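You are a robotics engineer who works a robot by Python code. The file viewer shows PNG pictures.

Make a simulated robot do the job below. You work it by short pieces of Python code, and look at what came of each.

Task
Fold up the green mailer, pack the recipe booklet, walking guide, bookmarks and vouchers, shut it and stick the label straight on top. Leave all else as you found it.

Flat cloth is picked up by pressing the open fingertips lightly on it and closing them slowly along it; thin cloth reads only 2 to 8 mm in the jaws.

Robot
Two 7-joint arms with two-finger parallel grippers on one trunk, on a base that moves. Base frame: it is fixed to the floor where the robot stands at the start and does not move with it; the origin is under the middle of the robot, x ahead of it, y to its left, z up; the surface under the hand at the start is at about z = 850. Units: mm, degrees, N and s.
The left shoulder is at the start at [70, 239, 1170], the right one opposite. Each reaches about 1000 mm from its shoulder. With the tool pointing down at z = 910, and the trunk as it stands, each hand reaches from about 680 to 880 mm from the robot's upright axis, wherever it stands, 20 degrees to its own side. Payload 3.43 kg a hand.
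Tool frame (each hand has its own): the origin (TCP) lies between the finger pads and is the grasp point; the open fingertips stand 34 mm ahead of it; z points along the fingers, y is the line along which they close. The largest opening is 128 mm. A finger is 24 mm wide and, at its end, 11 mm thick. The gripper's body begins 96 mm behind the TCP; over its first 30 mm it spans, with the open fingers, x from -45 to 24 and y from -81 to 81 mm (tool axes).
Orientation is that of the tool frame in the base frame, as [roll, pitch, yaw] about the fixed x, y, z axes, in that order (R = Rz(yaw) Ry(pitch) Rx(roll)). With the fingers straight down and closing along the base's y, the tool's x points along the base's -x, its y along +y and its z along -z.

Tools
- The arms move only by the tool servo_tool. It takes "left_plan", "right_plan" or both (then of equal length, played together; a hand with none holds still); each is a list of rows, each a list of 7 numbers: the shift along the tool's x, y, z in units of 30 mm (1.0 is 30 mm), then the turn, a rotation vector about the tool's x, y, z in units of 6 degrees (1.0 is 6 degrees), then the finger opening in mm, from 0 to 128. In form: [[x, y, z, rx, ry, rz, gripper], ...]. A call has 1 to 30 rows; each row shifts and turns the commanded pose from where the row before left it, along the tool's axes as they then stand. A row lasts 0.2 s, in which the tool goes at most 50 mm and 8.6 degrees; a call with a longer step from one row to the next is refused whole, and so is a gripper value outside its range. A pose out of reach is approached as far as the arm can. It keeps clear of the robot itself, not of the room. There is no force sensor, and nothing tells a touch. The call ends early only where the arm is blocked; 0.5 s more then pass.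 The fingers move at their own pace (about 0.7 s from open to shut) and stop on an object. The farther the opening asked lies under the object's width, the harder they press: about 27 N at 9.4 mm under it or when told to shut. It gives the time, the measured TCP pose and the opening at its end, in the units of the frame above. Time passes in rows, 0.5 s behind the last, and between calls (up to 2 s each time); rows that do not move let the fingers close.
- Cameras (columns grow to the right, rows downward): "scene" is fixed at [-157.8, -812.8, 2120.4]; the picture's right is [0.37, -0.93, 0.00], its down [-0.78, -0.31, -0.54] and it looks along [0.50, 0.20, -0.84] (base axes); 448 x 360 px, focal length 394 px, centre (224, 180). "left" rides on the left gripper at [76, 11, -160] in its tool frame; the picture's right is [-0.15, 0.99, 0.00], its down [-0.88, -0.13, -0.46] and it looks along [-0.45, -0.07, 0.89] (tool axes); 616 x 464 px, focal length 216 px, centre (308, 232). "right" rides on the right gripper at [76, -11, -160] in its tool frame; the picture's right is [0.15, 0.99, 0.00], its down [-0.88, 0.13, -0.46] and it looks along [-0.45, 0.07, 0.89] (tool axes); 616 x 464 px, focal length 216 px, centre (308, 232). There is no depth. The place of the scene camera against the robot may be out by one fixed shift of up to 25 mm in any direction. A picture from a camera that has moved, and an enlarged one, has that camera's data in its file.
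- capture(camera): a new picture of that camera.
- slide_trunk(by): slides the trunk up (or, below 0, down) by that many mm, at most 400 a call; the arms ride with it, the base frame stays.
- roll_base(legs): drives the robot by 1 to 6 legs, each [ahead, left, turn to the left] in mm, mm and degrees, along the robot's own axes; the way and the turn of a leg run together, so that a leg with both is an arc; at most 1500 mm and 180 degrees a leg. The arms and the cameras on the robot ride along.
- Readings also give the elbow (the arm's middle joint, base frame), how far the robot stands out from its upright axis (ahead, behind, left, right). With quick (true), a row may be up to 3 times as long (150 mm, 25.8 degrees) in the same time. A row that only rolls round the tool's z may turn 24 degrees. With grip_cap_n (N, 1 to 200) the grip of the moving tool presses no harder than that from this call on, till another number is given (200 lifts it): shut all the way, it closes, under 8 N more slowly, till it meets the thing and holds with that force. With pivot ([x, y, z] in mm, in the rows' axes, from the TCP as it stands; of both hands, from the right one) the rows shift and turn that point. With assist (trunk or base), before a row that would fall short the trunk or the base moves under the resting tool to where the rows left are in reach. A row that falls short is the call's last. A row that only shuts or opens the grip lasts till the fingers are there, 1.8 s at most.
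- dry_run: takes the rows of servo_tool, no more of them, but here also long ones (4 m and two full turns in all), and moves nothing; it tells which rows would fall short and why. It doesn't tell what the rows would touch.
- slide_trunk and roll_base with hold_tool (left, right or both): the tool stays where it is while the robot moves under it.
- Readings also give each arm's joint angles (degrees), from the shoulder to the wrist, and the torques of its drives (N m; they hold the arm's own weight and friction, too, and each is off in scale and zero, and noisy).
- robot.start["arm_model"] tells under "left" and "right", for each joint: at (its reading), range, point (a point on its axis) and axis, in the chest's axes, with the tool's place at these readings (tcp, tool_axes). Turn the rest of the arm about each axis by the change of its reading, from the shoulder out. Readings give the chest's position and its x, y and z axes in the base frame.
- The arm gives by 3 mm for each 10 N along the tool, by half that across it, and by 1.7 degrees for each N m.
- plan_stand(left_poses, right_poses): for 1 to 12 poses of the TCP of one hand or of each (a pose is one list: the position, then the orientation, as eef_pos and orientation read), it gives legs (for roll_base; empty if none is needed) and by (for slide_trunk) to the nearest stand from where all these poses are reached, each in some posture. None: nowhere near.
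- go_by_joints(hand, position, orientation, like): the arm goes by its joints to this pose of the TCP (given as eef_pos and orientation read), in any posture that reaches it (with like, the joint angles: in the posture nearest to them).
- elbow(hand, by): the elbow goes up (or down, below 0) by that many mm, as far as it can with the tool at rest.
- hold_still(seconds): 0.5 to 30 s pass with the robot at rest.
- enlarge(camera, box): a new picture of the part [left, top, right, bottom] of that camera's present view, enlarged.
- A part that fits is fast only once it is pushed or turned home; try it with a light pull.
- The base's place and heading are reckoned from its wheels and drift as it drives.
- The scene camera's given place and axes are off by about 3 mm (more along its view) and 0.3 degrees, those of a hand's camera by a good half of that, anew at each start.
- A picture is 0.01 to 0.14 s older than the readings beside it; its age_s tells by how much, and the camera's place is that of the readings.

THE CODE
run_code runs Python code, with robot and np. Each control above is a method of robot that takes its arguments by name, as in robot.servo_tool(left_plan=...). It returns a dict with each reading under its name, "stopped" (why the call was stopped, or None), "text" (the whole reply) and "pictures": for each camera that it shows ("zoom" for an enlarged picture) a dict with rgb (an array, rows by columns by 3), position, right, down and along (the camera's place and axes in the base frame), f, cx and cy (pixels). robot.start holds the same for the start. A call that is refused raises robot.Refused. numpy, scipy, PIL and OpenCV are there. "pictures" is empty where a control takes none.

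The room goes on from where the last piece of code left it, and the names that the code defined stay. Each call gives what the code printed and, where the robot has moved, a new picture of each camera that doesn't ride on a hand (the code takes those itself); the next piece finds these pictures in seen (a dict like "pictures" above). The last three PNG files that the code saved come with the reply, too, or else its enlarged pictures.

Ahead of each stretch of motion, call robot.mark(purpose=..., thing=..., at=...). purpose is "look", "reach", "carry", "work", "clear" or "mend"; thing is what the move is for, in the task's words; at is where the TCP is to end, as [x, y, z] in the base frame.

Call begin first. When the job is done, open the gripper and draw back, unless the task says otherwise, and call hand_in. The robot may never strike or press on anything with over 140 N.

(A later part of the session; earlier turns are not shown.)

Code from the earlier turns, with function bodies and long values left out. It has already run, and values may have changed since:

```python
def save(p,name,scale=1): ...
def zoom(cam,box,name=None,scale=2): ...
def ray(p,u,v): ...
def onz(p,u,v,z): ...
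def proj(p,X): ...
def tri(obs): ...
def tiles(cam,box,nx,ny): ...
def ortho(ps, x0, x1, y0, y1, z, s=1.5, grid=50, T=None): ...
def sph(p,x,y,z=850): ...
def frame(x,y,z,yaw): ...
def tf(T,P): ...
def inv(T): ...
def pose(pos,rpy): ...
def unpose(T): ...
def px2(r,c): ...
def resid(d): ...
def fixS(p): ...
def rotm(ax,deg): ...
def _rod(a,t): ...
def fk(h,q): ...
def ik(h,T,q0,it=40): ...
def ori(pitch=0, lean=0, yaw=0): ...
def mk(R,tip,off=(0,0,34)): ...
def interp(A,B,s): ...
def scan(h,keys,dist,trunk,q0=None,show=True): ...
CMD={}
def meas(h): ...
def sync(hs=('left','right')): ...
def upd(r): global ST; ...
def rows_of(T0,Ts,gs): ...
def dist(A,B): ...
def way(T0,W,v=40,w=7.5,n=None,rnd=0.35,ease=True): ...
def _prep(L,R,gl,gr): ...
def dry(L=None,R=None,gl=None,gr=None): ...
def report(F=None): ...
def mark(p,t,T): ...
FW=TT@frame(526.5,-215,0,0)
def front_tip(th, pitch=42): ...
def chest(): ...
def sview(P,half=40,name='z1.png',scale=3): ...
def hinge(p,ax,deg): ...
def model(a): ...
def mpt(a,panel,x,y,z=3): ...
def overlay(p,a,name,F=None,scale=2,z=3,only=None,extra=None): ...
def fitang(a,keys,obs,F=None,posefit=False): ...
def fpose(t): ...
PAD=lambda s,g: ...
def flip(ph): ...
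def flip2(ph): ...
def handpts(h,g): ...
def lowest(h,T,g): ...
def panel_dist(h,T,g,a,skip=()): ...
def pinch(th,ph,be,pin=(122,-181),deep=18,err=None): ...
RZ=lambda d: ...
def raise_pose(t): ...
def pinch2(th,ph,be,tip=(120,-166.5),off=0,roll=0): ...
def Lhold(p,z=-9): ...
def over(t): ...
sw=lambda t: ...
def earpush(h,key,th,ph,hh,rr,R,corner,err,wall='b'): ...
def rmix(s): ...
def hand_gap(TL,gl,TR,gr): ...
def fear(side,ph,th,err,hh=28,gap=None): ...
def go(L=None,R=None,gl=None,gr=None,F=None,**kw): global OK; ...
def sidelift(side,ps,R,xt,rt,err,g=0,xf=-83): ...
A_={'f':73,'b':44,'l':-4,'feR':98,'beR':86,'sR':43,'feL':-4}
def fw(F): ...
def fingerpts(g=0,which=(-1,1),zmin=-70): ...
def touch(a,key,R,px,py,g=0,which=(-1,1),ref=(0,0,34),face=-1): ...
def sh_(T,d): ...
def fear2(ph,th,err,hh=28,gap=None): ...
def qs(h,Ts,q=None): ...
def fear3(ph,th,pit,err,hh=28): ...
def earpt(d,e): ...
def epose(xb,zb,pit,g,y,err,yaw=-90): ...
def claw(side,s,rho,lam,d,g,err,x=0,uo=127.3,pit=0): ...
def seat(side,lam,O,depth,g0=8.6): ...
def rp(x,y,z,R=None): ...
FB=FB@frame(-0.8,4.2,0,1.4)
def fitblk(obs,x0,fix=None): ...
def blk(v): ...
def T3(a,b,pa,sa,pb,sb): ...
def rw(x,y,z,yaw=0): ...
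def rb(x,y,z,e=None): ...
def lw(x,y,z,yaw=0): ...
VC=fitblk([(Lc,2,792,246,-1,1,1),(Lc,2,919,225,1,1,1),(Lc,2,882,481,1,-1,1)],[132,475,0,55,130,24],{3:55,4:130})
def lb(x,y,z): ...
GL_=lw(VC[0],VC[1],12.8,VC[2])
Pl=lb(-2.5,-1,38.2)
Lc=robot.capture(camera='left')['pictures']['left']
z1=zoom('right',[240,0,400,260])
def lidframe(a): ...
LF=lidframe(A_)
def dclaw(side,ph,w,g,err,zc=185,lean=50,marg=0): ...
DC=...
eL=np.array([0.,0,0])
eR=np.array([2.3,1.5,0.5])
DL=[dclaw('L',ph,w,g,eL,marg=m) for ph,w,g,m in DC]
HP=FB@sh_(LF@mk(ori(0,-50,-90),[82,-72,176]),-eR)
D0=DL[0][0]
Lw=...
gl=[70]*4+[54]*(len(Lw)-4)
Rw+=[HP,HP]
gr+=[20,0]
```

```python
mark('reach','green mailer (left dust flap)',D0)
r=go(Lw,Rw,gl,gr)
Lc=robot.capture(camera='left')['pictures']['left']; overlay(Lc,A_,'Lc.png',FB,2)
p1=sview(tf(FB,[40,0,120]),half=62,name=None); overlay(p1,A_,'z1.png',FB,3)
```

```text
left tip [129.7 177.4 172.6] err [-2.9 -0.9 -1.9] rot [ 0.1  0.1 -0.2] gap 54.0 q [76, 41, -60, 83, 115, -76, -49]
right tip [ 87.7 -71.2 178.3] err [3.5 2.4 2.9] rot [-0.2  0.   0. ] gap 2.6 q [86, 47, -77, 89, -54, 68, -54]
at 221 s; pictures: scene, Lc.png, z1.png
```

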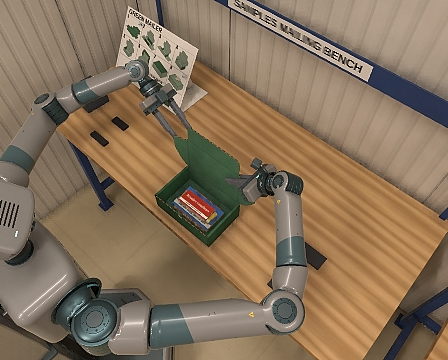

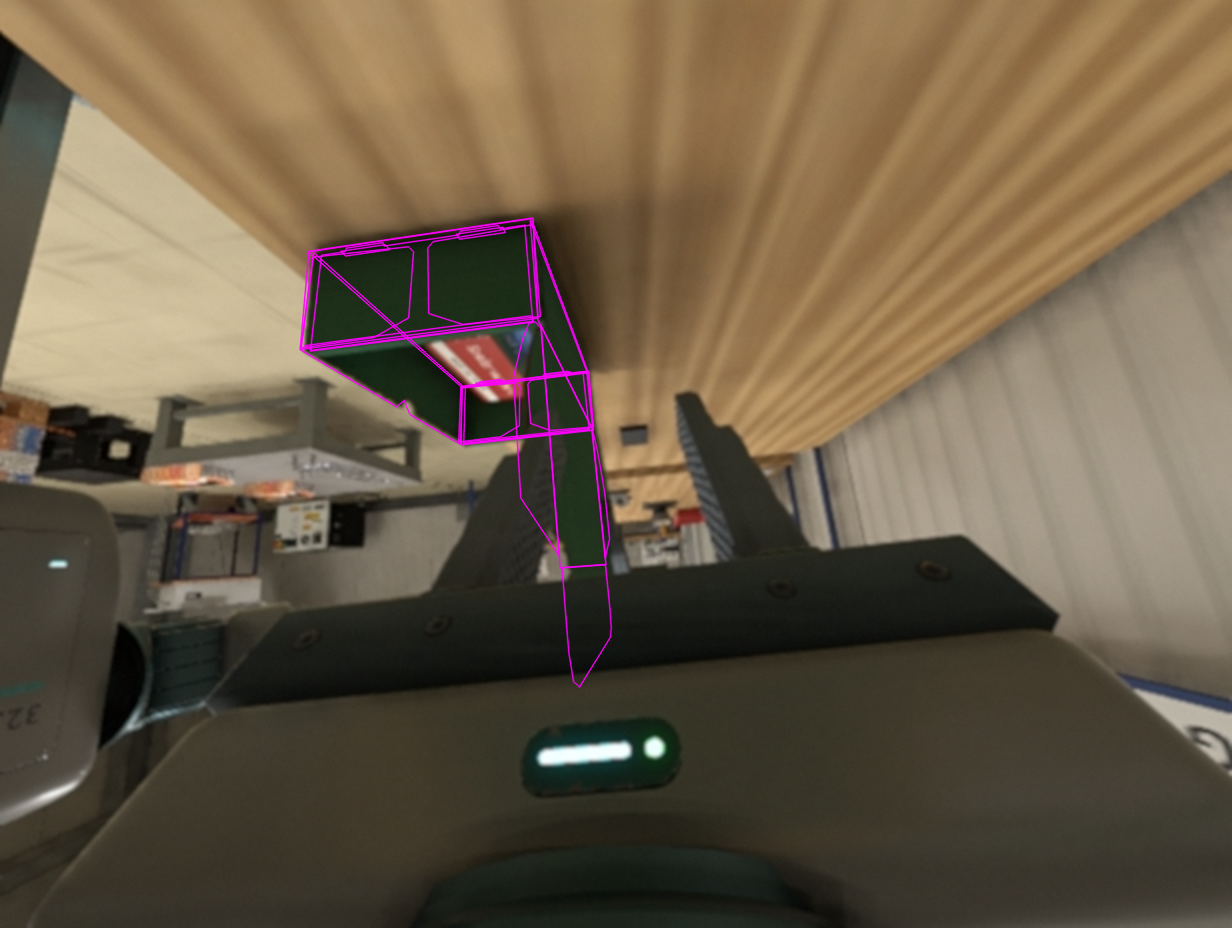

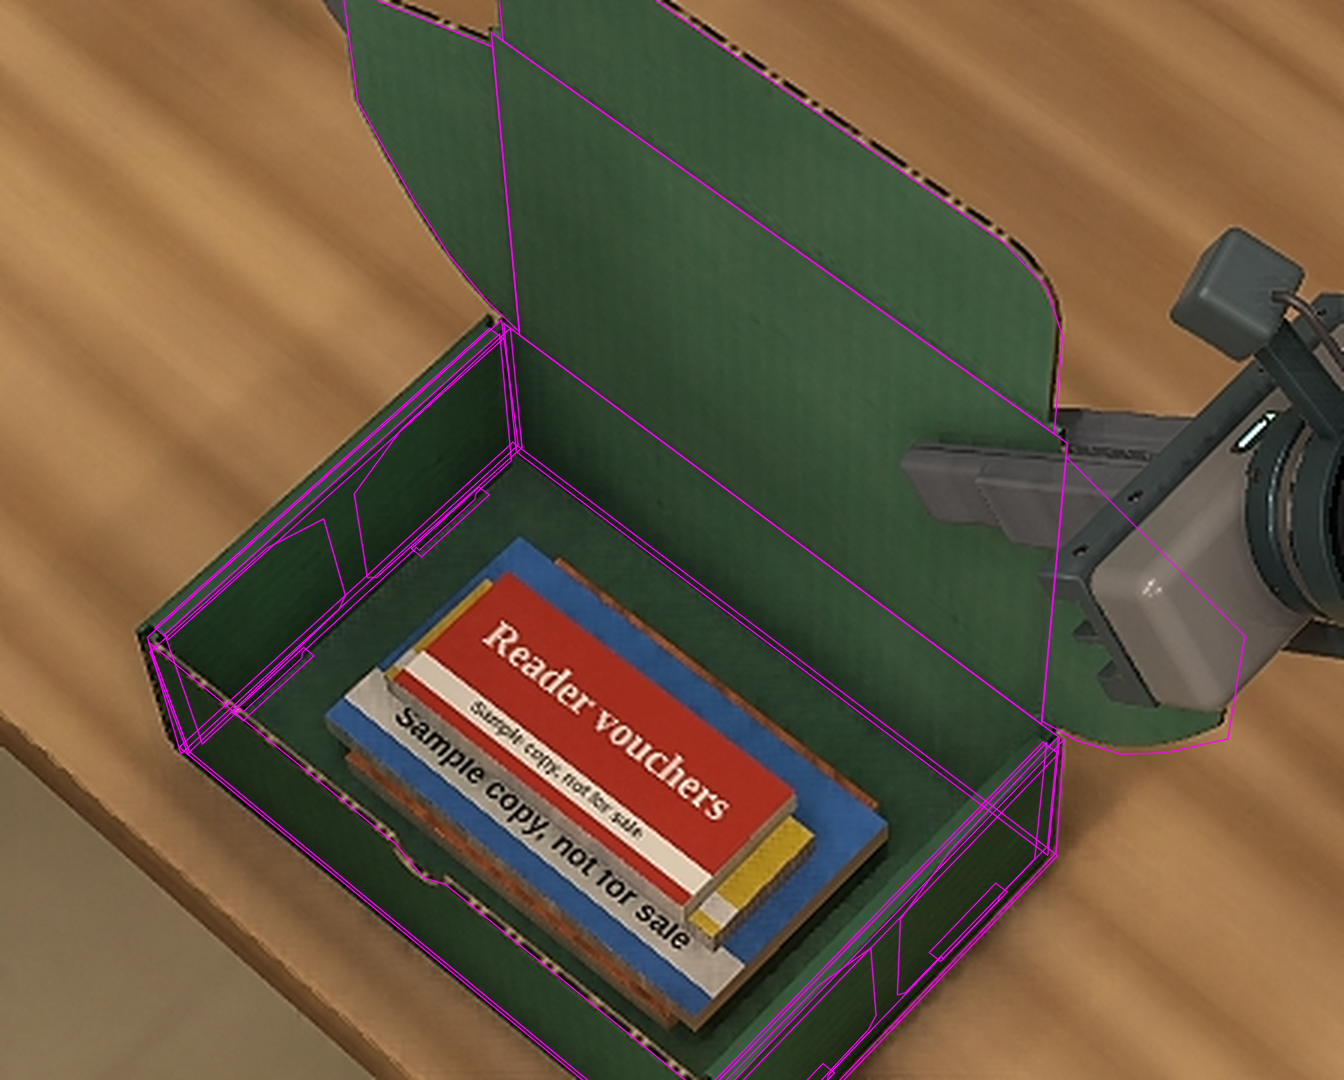

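```python
eL=np.array([-1.2,0,-1.])
DL=[dclaw('L',ph,w,g,eL,marg=m) for ph,w,g,m in DC]
Lw=[T for T,g in DL[1:]]; gs=[g for T,g in DL]
gl=[(a+b)/2 for a,b in zip(gs[:-1],gs[1:])]; gl=[54 if g>51.5 else g for g in gl]
Lw+=[Lw[-1]]; gl[-1]=10; gl+=[0]
print(np.round(gl,1))
mark('work','green mailer (fold left dust flap)',Lw[-1])
r=go(Lw,None,gl,None)
a={**A_,'dL':170}
Lc=robot.capture(camera='left')['pictures']['left']; overlay(Lc,a,'Lc.png',FB,2)
p1=sview(tf(FB,[40,0,120]),half=62,name=None); overlay(p1,a,'z1.png',FB,3)
```

```text
[54.  54.  54.  54.  54.  54.  54.  54.  54.  46.7 39.7 31.7 23.5 16.2
 10.   0. ]
left tip [ 82.7  66.1 175.3] err [-1.5  0.1 -1.3] rot [ 0.5 -0.  -0.2] gap 8.7 q [77, 36, -64, 95, 108, -67, -33]
right tip [ 85.9 -72.3 177.2] err [1.9 1.3 1.9] rot [-0.3  0.3  0.4] gap 2.6 q [86, 47, -77, 89, -53, 69, -54]
at 225 s; pictures: scene, Lc.png, z1.png
```

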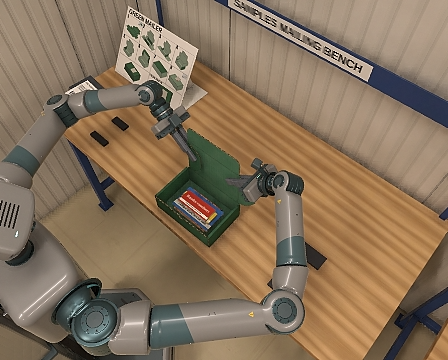

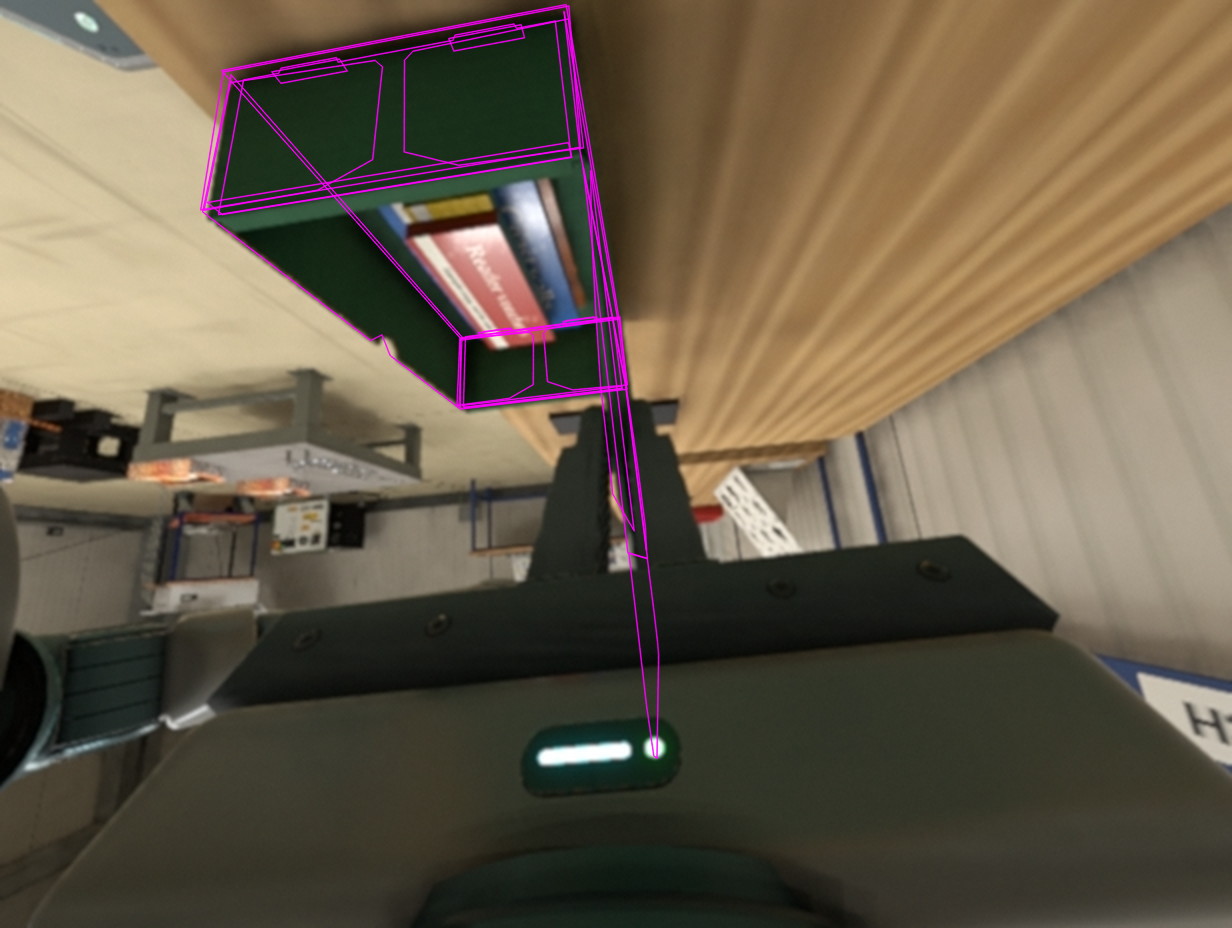

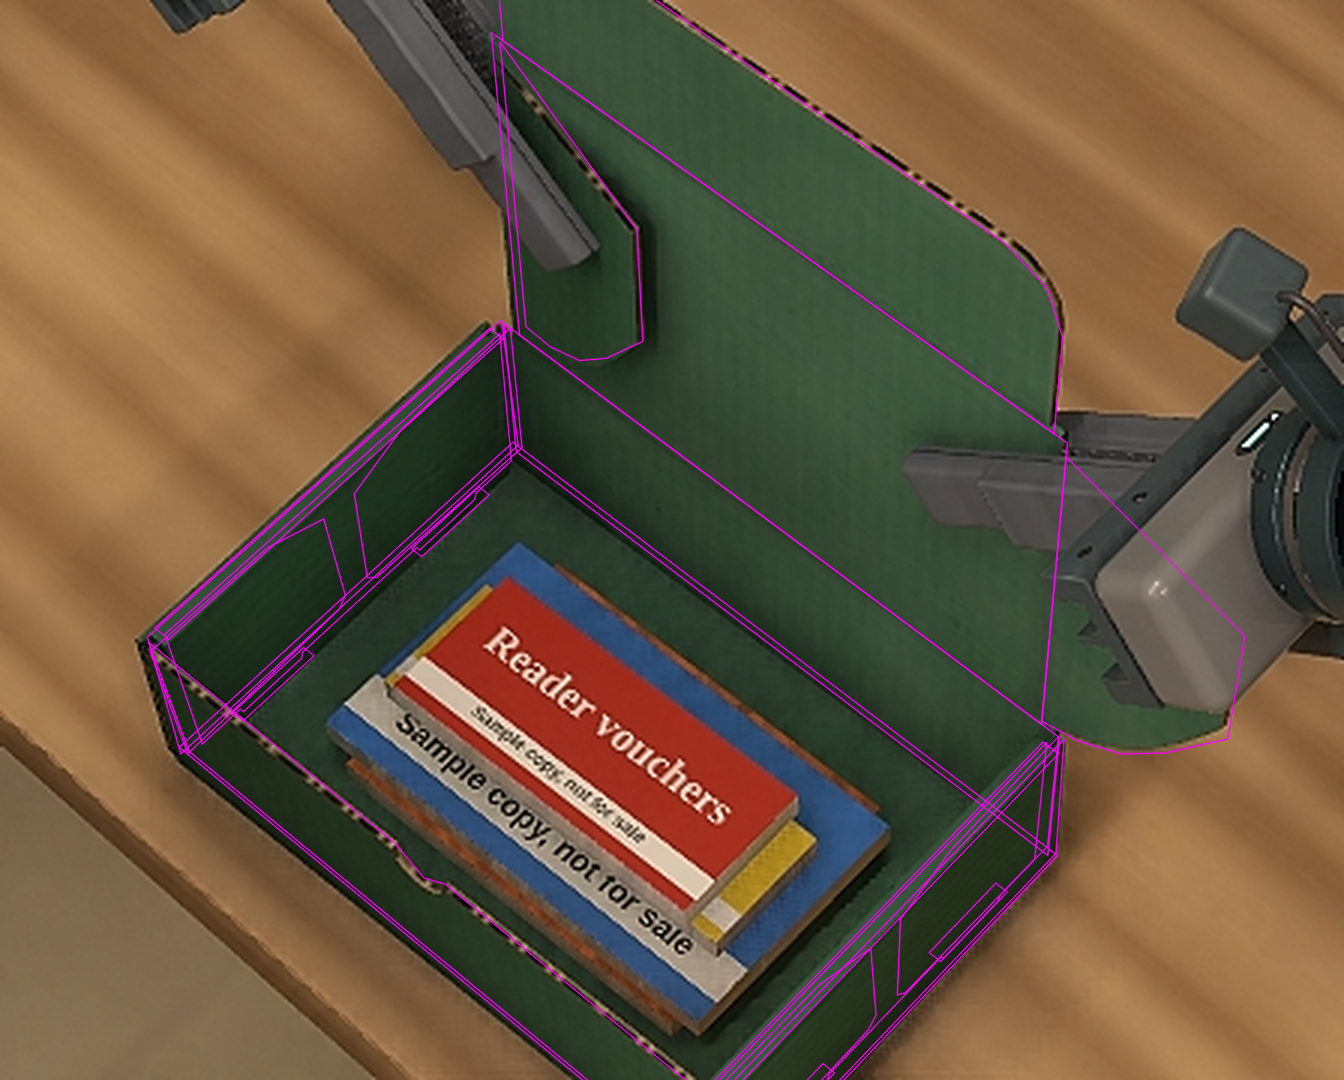

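```python
eR=np.array([2.0,1.3,1.5])
def rl(x,y,z): return FB@sh_(LF@mk(ori(0,-50,-90),[x,y,z]),-eR)
DR=[dclaw('R',ph,w,g,eR,marg=m) for ph,w,g,m in DC]
Rw=[CMD['right']]+way(CMD['right'],[rl(82,-160,251),rl(130,-170,250),DR[0][0]],v=34,rnd=0.25)
gr=[30]+[40]*3+[54]*(len(Rw)-4)
print([(tf(inv(FB)@T,[0,0,34]).round(0).tolist(),panel_dist('right',T,g,A_)) for T,g in zip(Rw,gr)])
R2=[T for T,g in DR[1:]]; gs=[g for T,g in DR]
g2=[(a+b)/2 for a,b in zip(gs[:-1],gs[1:])]; g2=[54 if g>51.5 else g for g in g2]; R2+=[R2[-1]]; g2[-1]=10; g2+=[0]
print([panel_dist('right',T,g,{**A_,'dR':d[0]},skip=('dR',)) for (T,g),d in zip(DR,DC)], hand_gap(CMD['left'],9,R2[-1],9))
r=dry(None,Rw+R2,None,gr+g2)
if 'every row' in r['text']:
    mark('reach','green mailer (right dust flap)',Rw[-1])
    r=go([CMD['left'],sh_(CMD['left'],[0,0,-1.5]),sh_(CMD['left'],[0,0,-2.5])],Rw,0,gr)
    Rc=robot.capture(camera='right')['pictures']['right']; overlay(Rc,{**A_,'dL':172},'Rc.png',FB,2)
```

```text
[([84.0, -73.0, 175.0], {}), ([85.0, -87.0, 187.0], {}), ([85.0, -113.0, 209.0], {}), ([86.0, -138.0, 230.0], {}), ([93.0, -162.0, 249.0], {}), ([125.0, -169.0, 247.0], {}), ([133.0, -174.0, 219.0], {'fing-dR': 10}), ([131.0, -178.0, 186.0], {'fing-dR': 9}), ([131.0, -180.0, 173.0], {'fing-dR': 8})]
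[{}, {}, {}, {}, {}, {}, {'fing-l': 7}, {'fing-l': 4}, {'fing-l': 5}, {'fing-l': 4}, {'fing-l': 3}, {'fing-l': 2}, {'fing-l': 1}, {'fing-l': 0}, {'fing-l': 0}, {'fing-l': 0}] 118
DRY 25 every row is in reach
left tip [ 81.9  65.5 175.5] err [-2.2 -0.3  1.2] rot [ 0.1  0.  -0.2] gap 8.6 q [77, 35, -64, 95, 108, -67, -33]
right tip [ 131.4 -179.   173.8] err [0.7 0.5 0.7] rot [0.1 0.  0.1] gap 53.5 q [86, 48, -76, 70, -49, 82, -68]
at 228 s; pictures: scene, Rc.png
```

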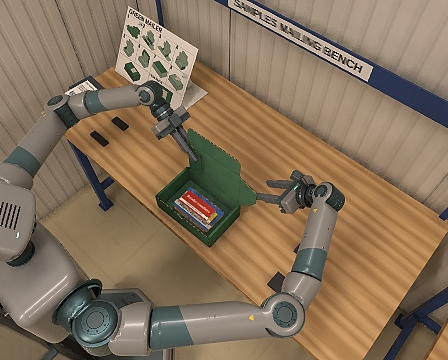

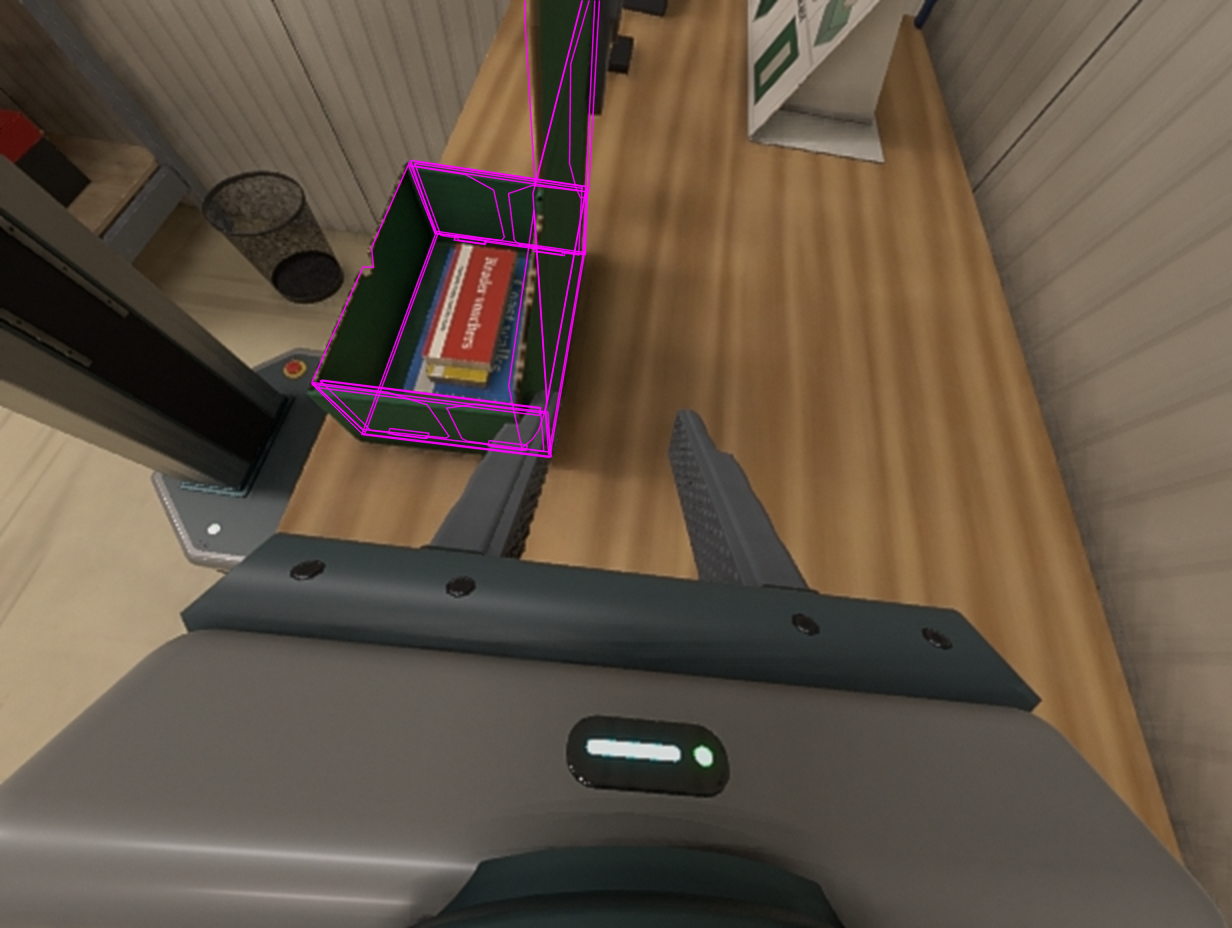

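```python
eR=np.array([1.0,2.3,1.0])
DR=[dclaw('R',ph,w,g,eR,marg=m) for ph,w,g,m in DC]
R2=[T for T,g in DR[1:]]; R2+=[R2[-1]]
mark('work','green mailer (fold right dust flap)',R2[-1])
r=go(None,R2,None,g2)
a={**A_,'dL':172,'dR':172}
Rc=robot.capture(camera='right')['pictures']['right']; overlay(Rc,a,'Rc.png',FB,2)
p1=sview(tf(FB,[40,0,120]),half=62,name=None); overlay(p1,a,'z1.png',FB,3)
```

```text
left tip [ 81.9  67.2 175.6] err [-2.   1.4  1.2] rot [-0.1  0.2 -0.7] gap 8.7 q [76, 36, -64, 95, 108, -67, -34]
right tip [ 81.6 -68.1 175.3] err [-0.1  0.2  0.6] rot [-0.3  0.1  0.6] gap 9.3 q [84, 47, -77, 90, -54, 68, -54]
at 232 s; pictures: scene, Rc.png, z1.png
```

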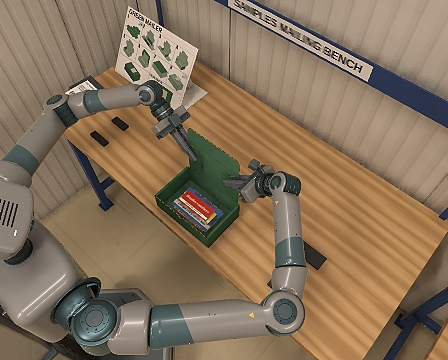

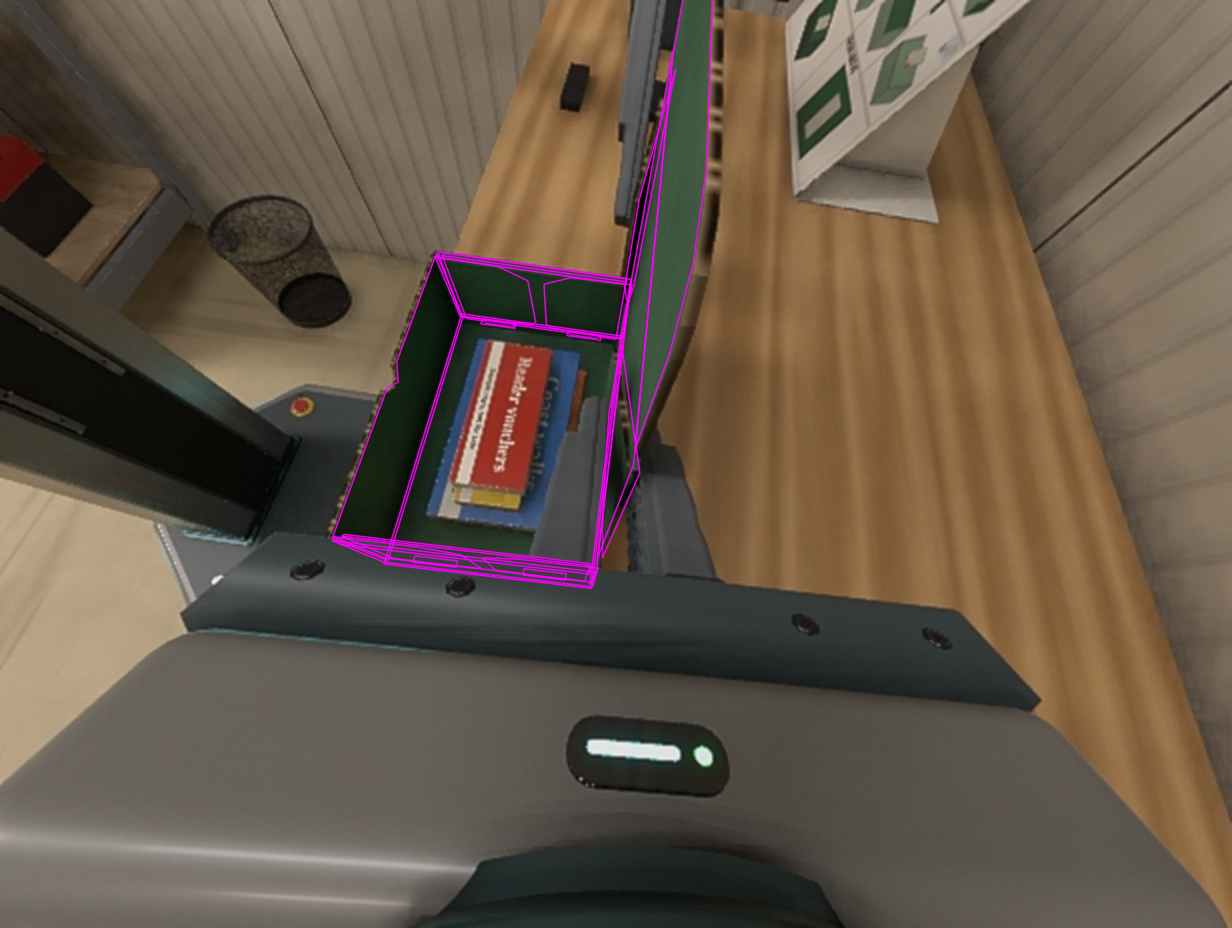

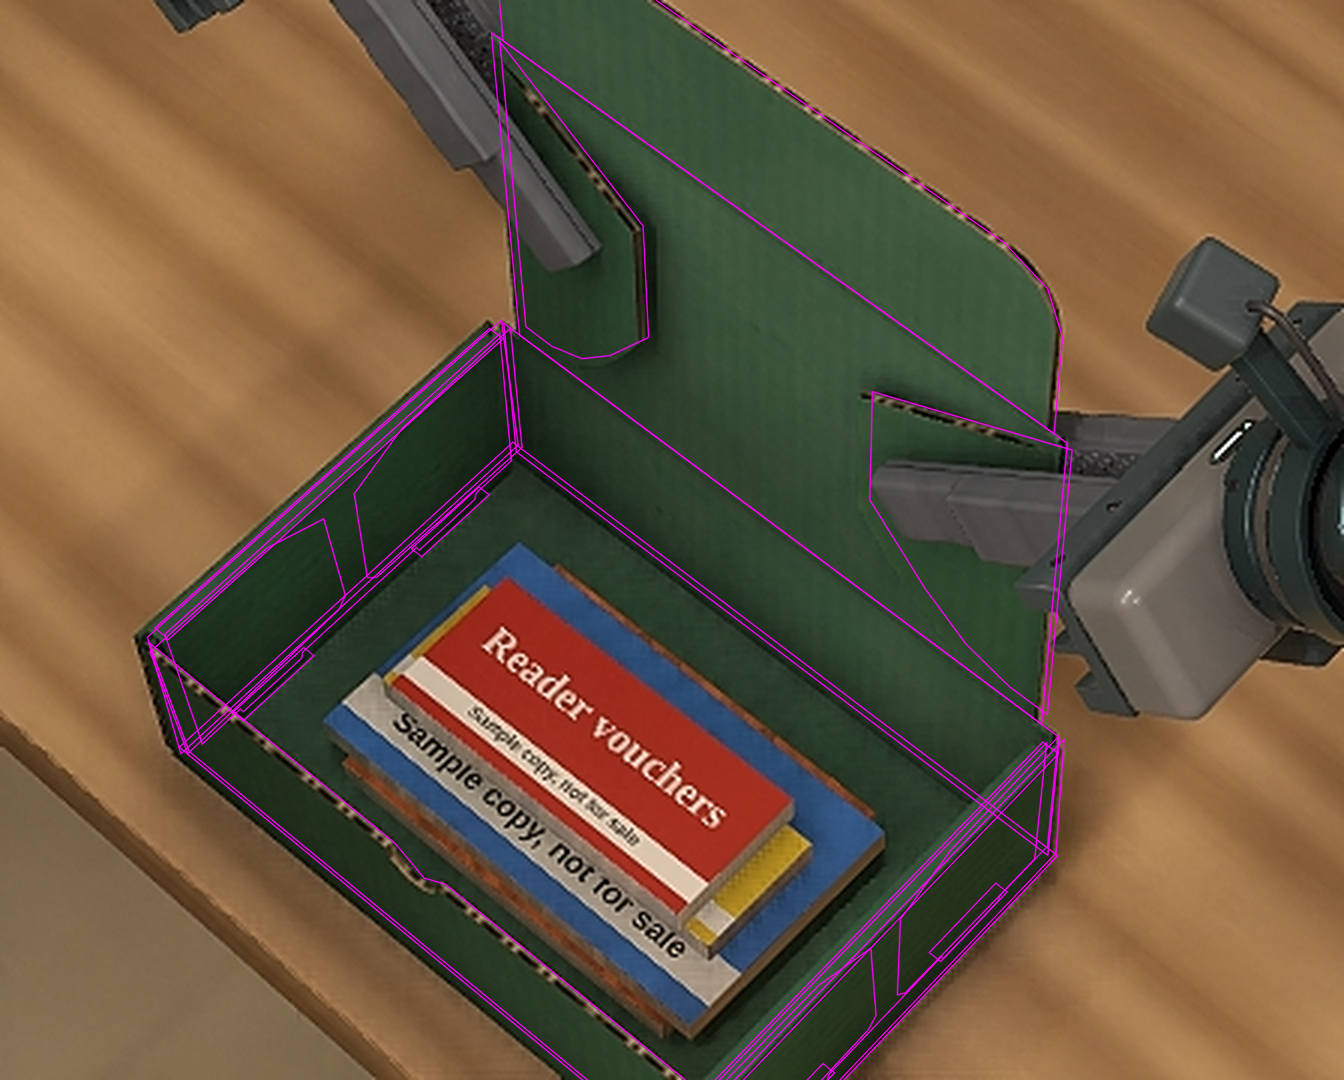

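```python
def tclaw(tau,p,w,g,al=0,y=-10,marg=2):
    "box-frame pose; front finger on the tuck's outer face, rear finger behind the lid"
    a={'b':90,'l':0,'t':tau}; gg=60 if g is None else g
    T,c=touch(a,'t',ori(p,0,-90),320+w,y,gg,which=(-1,),ref=(0,-gg/2-(9 if tau-p<80 else 0),34))
    P=tf(T,[0,-gg/2,34])
    if g is None: g=(83.5+marg-P[0])/np.cos(np.radians(p))
    return lidframe({**A_,'l':al})@mk(ori(p,0,-90),P,(0,-g/2,34)),g
TC=[(-8,-6,57),(5,-7,57),(19,-9,57),(33,-11,56),(47,-14,56),(60,-17,55),(72,-20,55),(83,-23,55),(92,-25,55)]
TP=[(99,-27.5,55),(106,-29.5,55),(112,-31,55)]
T1=[tclaw(*c,66) for c in TC]; T2=[tclaw(*c,None) for c in TP]
SW=[tclaw(112,-31,55,None,al,marg=0) for al in (0,12,25,38,50,60,67)]
for T,g in T1+T2+SW: print(round(g,1),tf(T,[[0,-g/2,34],[0,g/2,34]]).round(0).tolist())
W=[FB@T for T,g in T1+T2+SW]
for dz in (0,100,200):
    Ws=way(CMD['right'],[rl(70,-170,240),FB@mk(ori(-3,-25,-90),[128,-110,330]),W[0]],v=60,w=12)+W[1:]
    out=qs('right',[sh_(T,[0,0,-dz]) for T in Ws])
    print(dz,[o for o in out[-len(W)::3]], 'maxerr',max(o[1] for o in out))
```

```text
66 [[110.0, -10.0, 294.0], [175.0, -10.0, 285.0]]
66 [[95.0, -10.0, 295.0], [160.0, -10.0, 285.0]]
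66 [[81.0, -10.0, 293.0], [146.0, -10.0, 281.0]]
66 [[69.0, -10.0, 286.0], [133.0, -10.0, 272.0]]
66 [[58.0, -10.0, 277.0], [122.0, -10.0, 260.0]]
66 [[51.0, -10.0, 267.0], [113.0, -10.0, 246.0]]
66 [[37.0, -10.0, 259.0], [98.0, -10.0, 235.0]]
66 [[34.0, -10.0, 249.0], [94.0, -10.0, 222.0]]
66 [[33.0, -10.0, 240.0], [92.0, -10.0, 211.0]]
65.5 [[34.0, -10.0, 234.0], [91.0, -10.0, 202.0]]
65.2 [[35.0, -10.0, 227.0], [91.0, -10.0, 193.0]]
64.2 [[36.0, -10.0, 222.0], [90.0, -10.0, 187.0]]
61.9 [[36.0, -10.0, 222.0], [88.0, -10.0, 188.0]]
61.9 [[8.0, -10.0, 209.0], [66.0, -10.0, 187.0]]
61.9 [[-19.0, -10.0, 188.0], [42.0, -10.0, 180.0]]
61.9 [[-41.0, -10.0, 162.0], [20.0, -10.0, 168.0]]
61.9 [[-56.0, -10.0, 134.0], [3.0, -10.0, 153.0]]
61.9 [[-63.0, -10.0, 109.0], [-8.0, -10.0, 138.0]]
61.9 [[-65.0, -10.0, 91.0], [-14.0, -10.0, 126.0]]
0 [([117, 5, -111, 47, -54, 102, -53], 0), ([118, 9, -112, 56, -49, 101, -48], 0), ([115, 9, -114, 58, -44, 103, -47], 0), ([111, 6, -117, 52, -40, 108, -50], 0), ([109, 5, -118, 48, -39, 111, -52], 0), ([114, 26, -103, 110, -76, 79, -10], 0), ([108, 24, -108, 139, -119, 85, 28], 0)] maxerr 0
100 [([109, 10, -107, 58, -62, 94, -47], 0), ([109, 12, -109, 65, -58, 94, -43], 0), ([106, 12, -111, 65, -52, 97, -43], 0), ([102, 8, -113, 57, -48, 101, -48], 0), ([100, 6, -114, 51, -47, 104, -51], 0), ([102, 26, -103, 113, -89, 78, -5], 0), ([93, 23, -113, 137, -135, 89, 29], 0)] maxerr 0
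200 [([99, 12, -104, 62, -71, 89, -44], 0), ([99, 14, -105, 68, -67, 89, -40], 0), ([96, 13, -107, 66, -61, 92, -42], 0), ([92, 9, -110, 55, -57, 97, -48], 0), ([90, 6, -111, 49, -55, 100, -52], 0), ([89, 26, -104, 111, -101, 77, -4], 0), ([80, 23, -116, 130, -149, 88, 27], 0)] maxerr 0
at 232 s; pictures: none, as the robot has not moved
```

```python
YT=8
eR=np.array([1.5,1.5,0.5])
T1=[tclaw(*c,66,y=YT) for c in TC]; T2=[tclaw(*c,None,y=YT) for c in TP]; SW=[tclaw(110,-30.5,55,None,al,y=YT,marg=0) for al in (0,12,25,38,50,60,68)]
TS=FB@sh_(T1[0][0],-eR)
rev=[DR[i] for i in (13,11,9,7,6)]
Rw=[T for T,g in rev]; gr=[22,40,54,54,54]
R2=way(Rw[-1],[rl(72,-165,215),FB@mk(ori(-2,-36,-90),[152,-160,268]),sh_(TS,FB[:3,:3]@[10,-25,6]),TS],v=42,w=7.5,rnd=0.3)
g2=[54]*3+[66]*(len(R2)-3)
a={**A_,'dL':172,'dR':92}
print([(tf(inv(FB)@T,[0,0,34]).round(0).tolist(),panel_dist('right',T,g,a),hand_gap(CMD['left'],9,T,g)) for T,g in zip(R2,g2)])
print([hand_gap(CMD['left'],9,FB@T,g) for T,g in T1])
r=dry(None,Rw+R2+[FB@T for T,g in T1[1:]+T2+SW],None,66)
```

```text
[([70.0, -143.0, 190.0], {}, 194), ([81.0, -165.0, 217.0], {}, 219), ([110.0, -163.0, 238.0], {}, 222), ([139.0, -160.0, 259.0], {}, 225), ([151.0, -141.0, 270.0], {}, 213), ([152.0, -115.0, 275.0], {}, 192), ([152.0, -89.0, 280.0], {}, 172), ([151.0, -63.0, 285.0], {}, 155), ([151.0, -37.0, 291.0], {}, 141), ([146.0, -7.0, 292.0], {}, 122), ([141.0, 6.0, 289.0], {'fing-t': 10}, 110)]
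[110, 110, 107, 97, 86, 75, 62, 52, 45]
DRY 34 every row is in reach
at 232 s; pictures: scene
```

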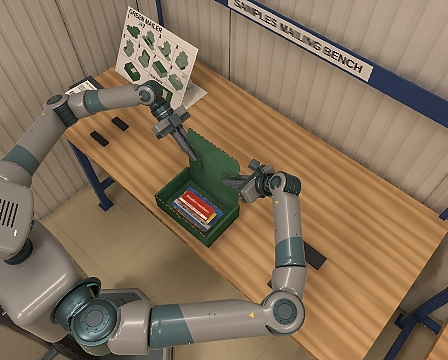

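```python
mark('reach','green mailer (tuck flap)',TS)
r=go(None,Rw+R2,None,gr+g2)
Rc=robot.capture(camera='right')['pictures']['right']; overlay(Rc,a,'Rc.png',FB,2)
Lc=robot.capture(camera='left')['pictures']['left']; overlay(Lc,a,'Lc.png',FB,2)
p1=sview(tf(FB,[40,0,140]),half=70,name=None); overlay(p1,a,'z1.png',FB,3)
```

```text
left tip [ 82.2  66.8 175.5] err [-1.8  1.   1.1] rot [-0.1  0.  -0.4] gap 8.7 q [76, 35, -64, 95, 108, -67, -34]
right tip [142.4   8.1 287.1] err [ 1.3  1.6 -2. ] rot [ 0.  -0.1  0.1] gap 65.8 q [112, 6, -97, 48, -66, 107, -47]
at 236 s; pictures: scene, Rc.png, Lc.png, z1.png
```

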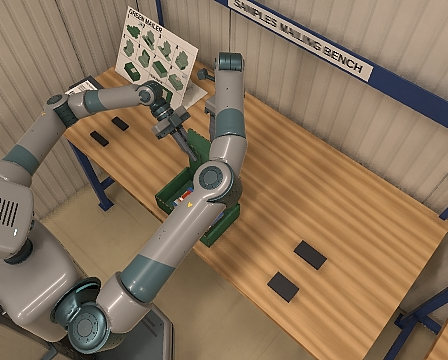

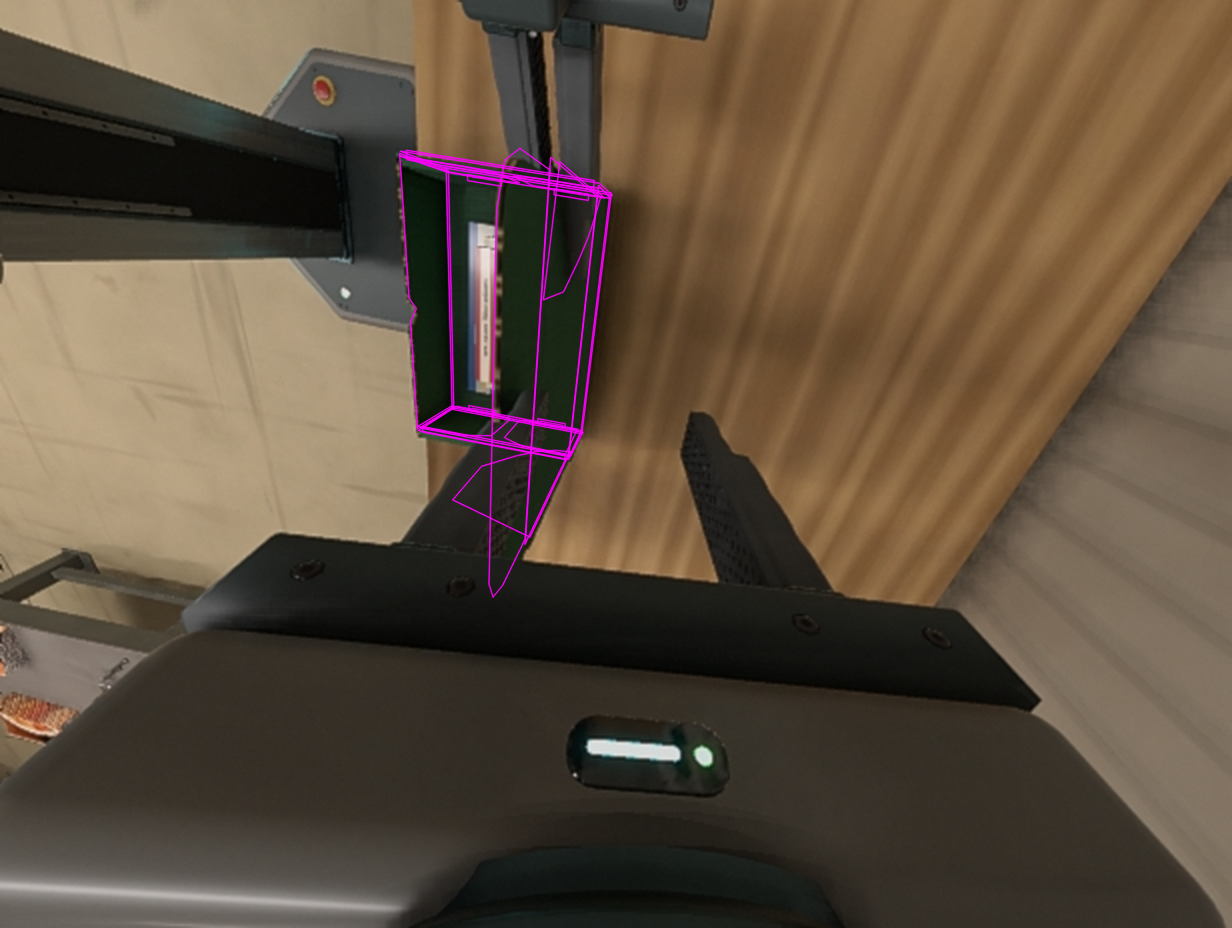

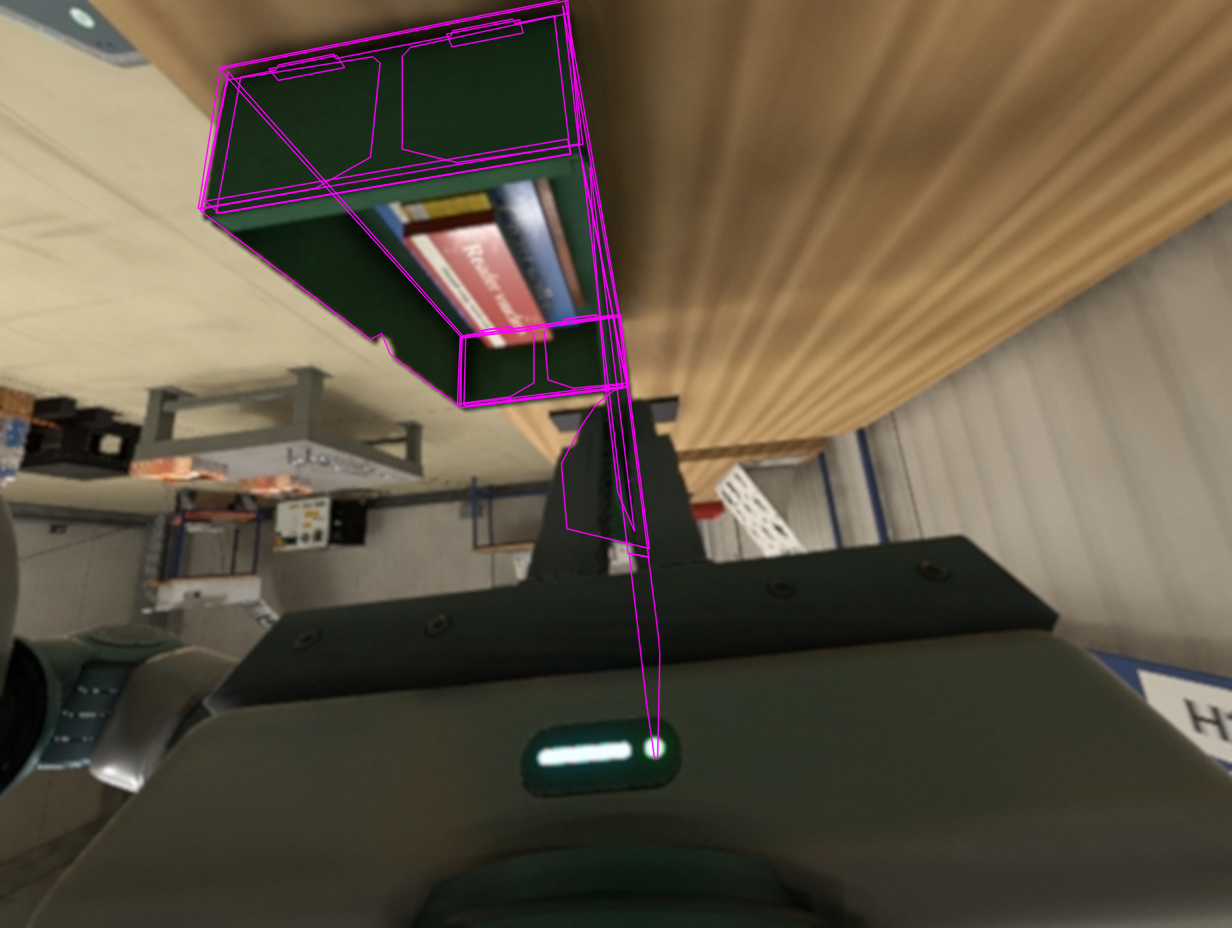

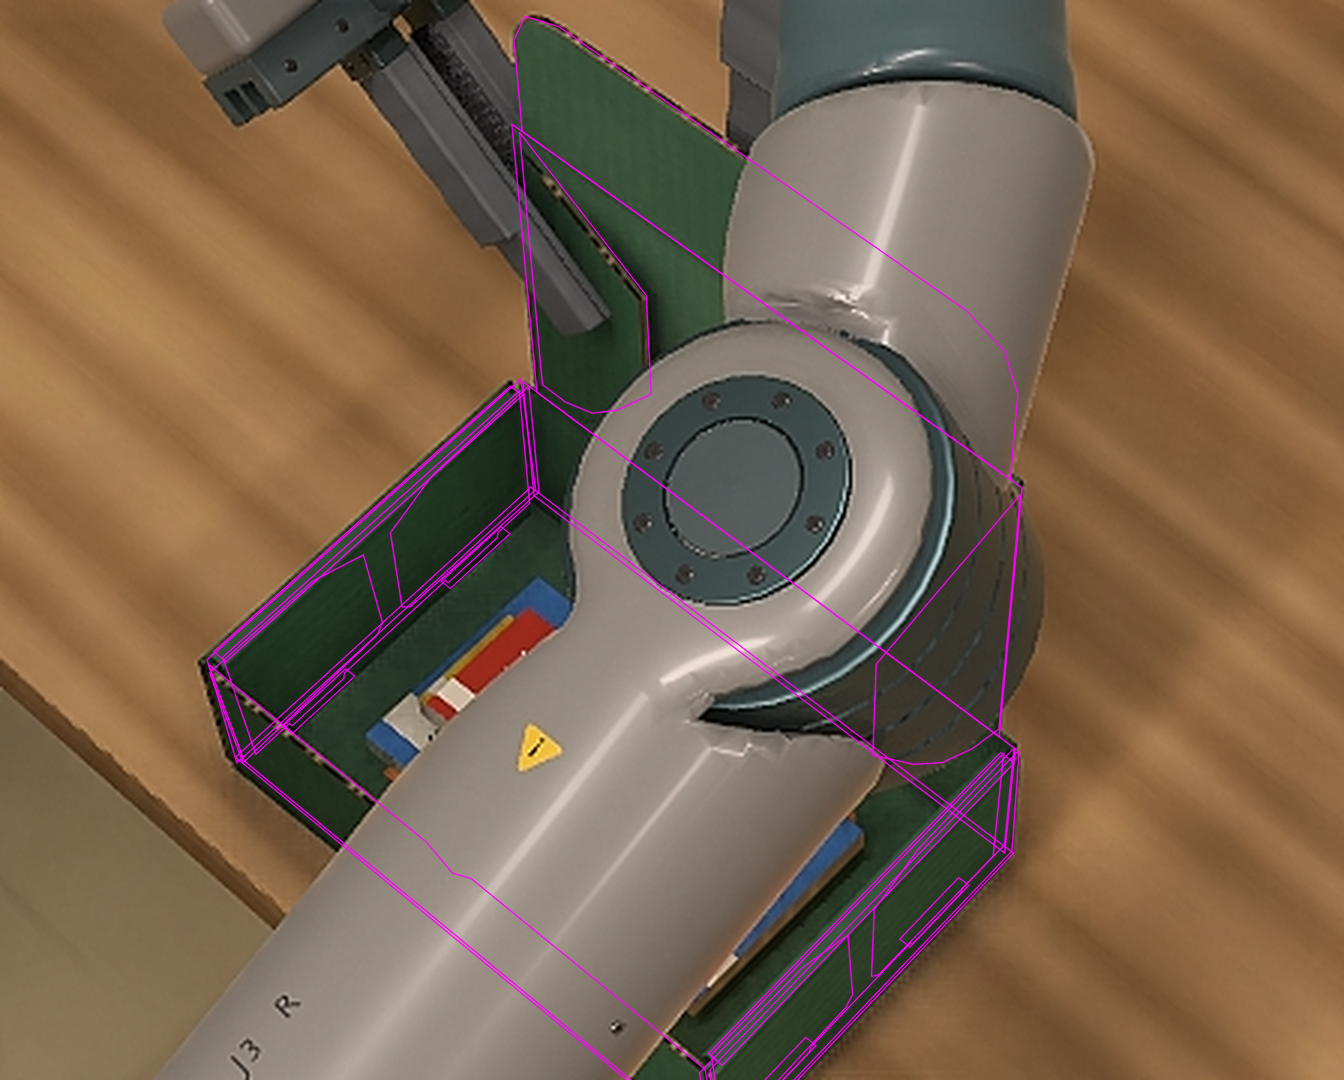

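```python
eR=np.array([1.3,1.6,-1.5])
Rw=[FB@sh_(T,-eR) for T,g in T1[1:]]
Rw[5]=interp(Rw[4],Rw[6],0.5)@np.eye(4) if False else Rw[5]
print([round(dist(a_,b_)[0]) for a_,b_ in zip([CMD['right']]+Rw,Rw)])
mark('work','green mailer (fold tuck flap)',Rw[-1])
r=go(None,Rw,None,66)
a={**A_,'dL':172,'dR':92,'t':92}
Rc=robot.capture(camera='right')['pictures']['right']; overlay(Rc,a,'Rc.png',FB,2)
Lc=robot.capture(camera='left')['pictures']['left']; overlay(Lc,a,'Lc.png',FB,2)
p1=sview(tf(FB,[40,0,140]),half=70,name=None); overlay(p1,a,'z1.png',FB,3)
```

```text
[14, 13, 14, 15, 14, 16, 13, 10]
left tip [ 82.4  65.7 175.6] err [-1.6 -0.1  1.2] rot [-0.1 -0.2 -0.6] gap 8.7 q [76, 36, -64, 96, 108, -66, -34]
right tip [ 63.1   5.7 231.5] err [ 1.7 -0.8  4.3] rot [ 0.   0.1 -0.2] gap 65.6 q [109, 7, -104, 54, -49, 111, -43]
at 239 s; pictures: scene, Rc.png, Lc.png, z1.png
```

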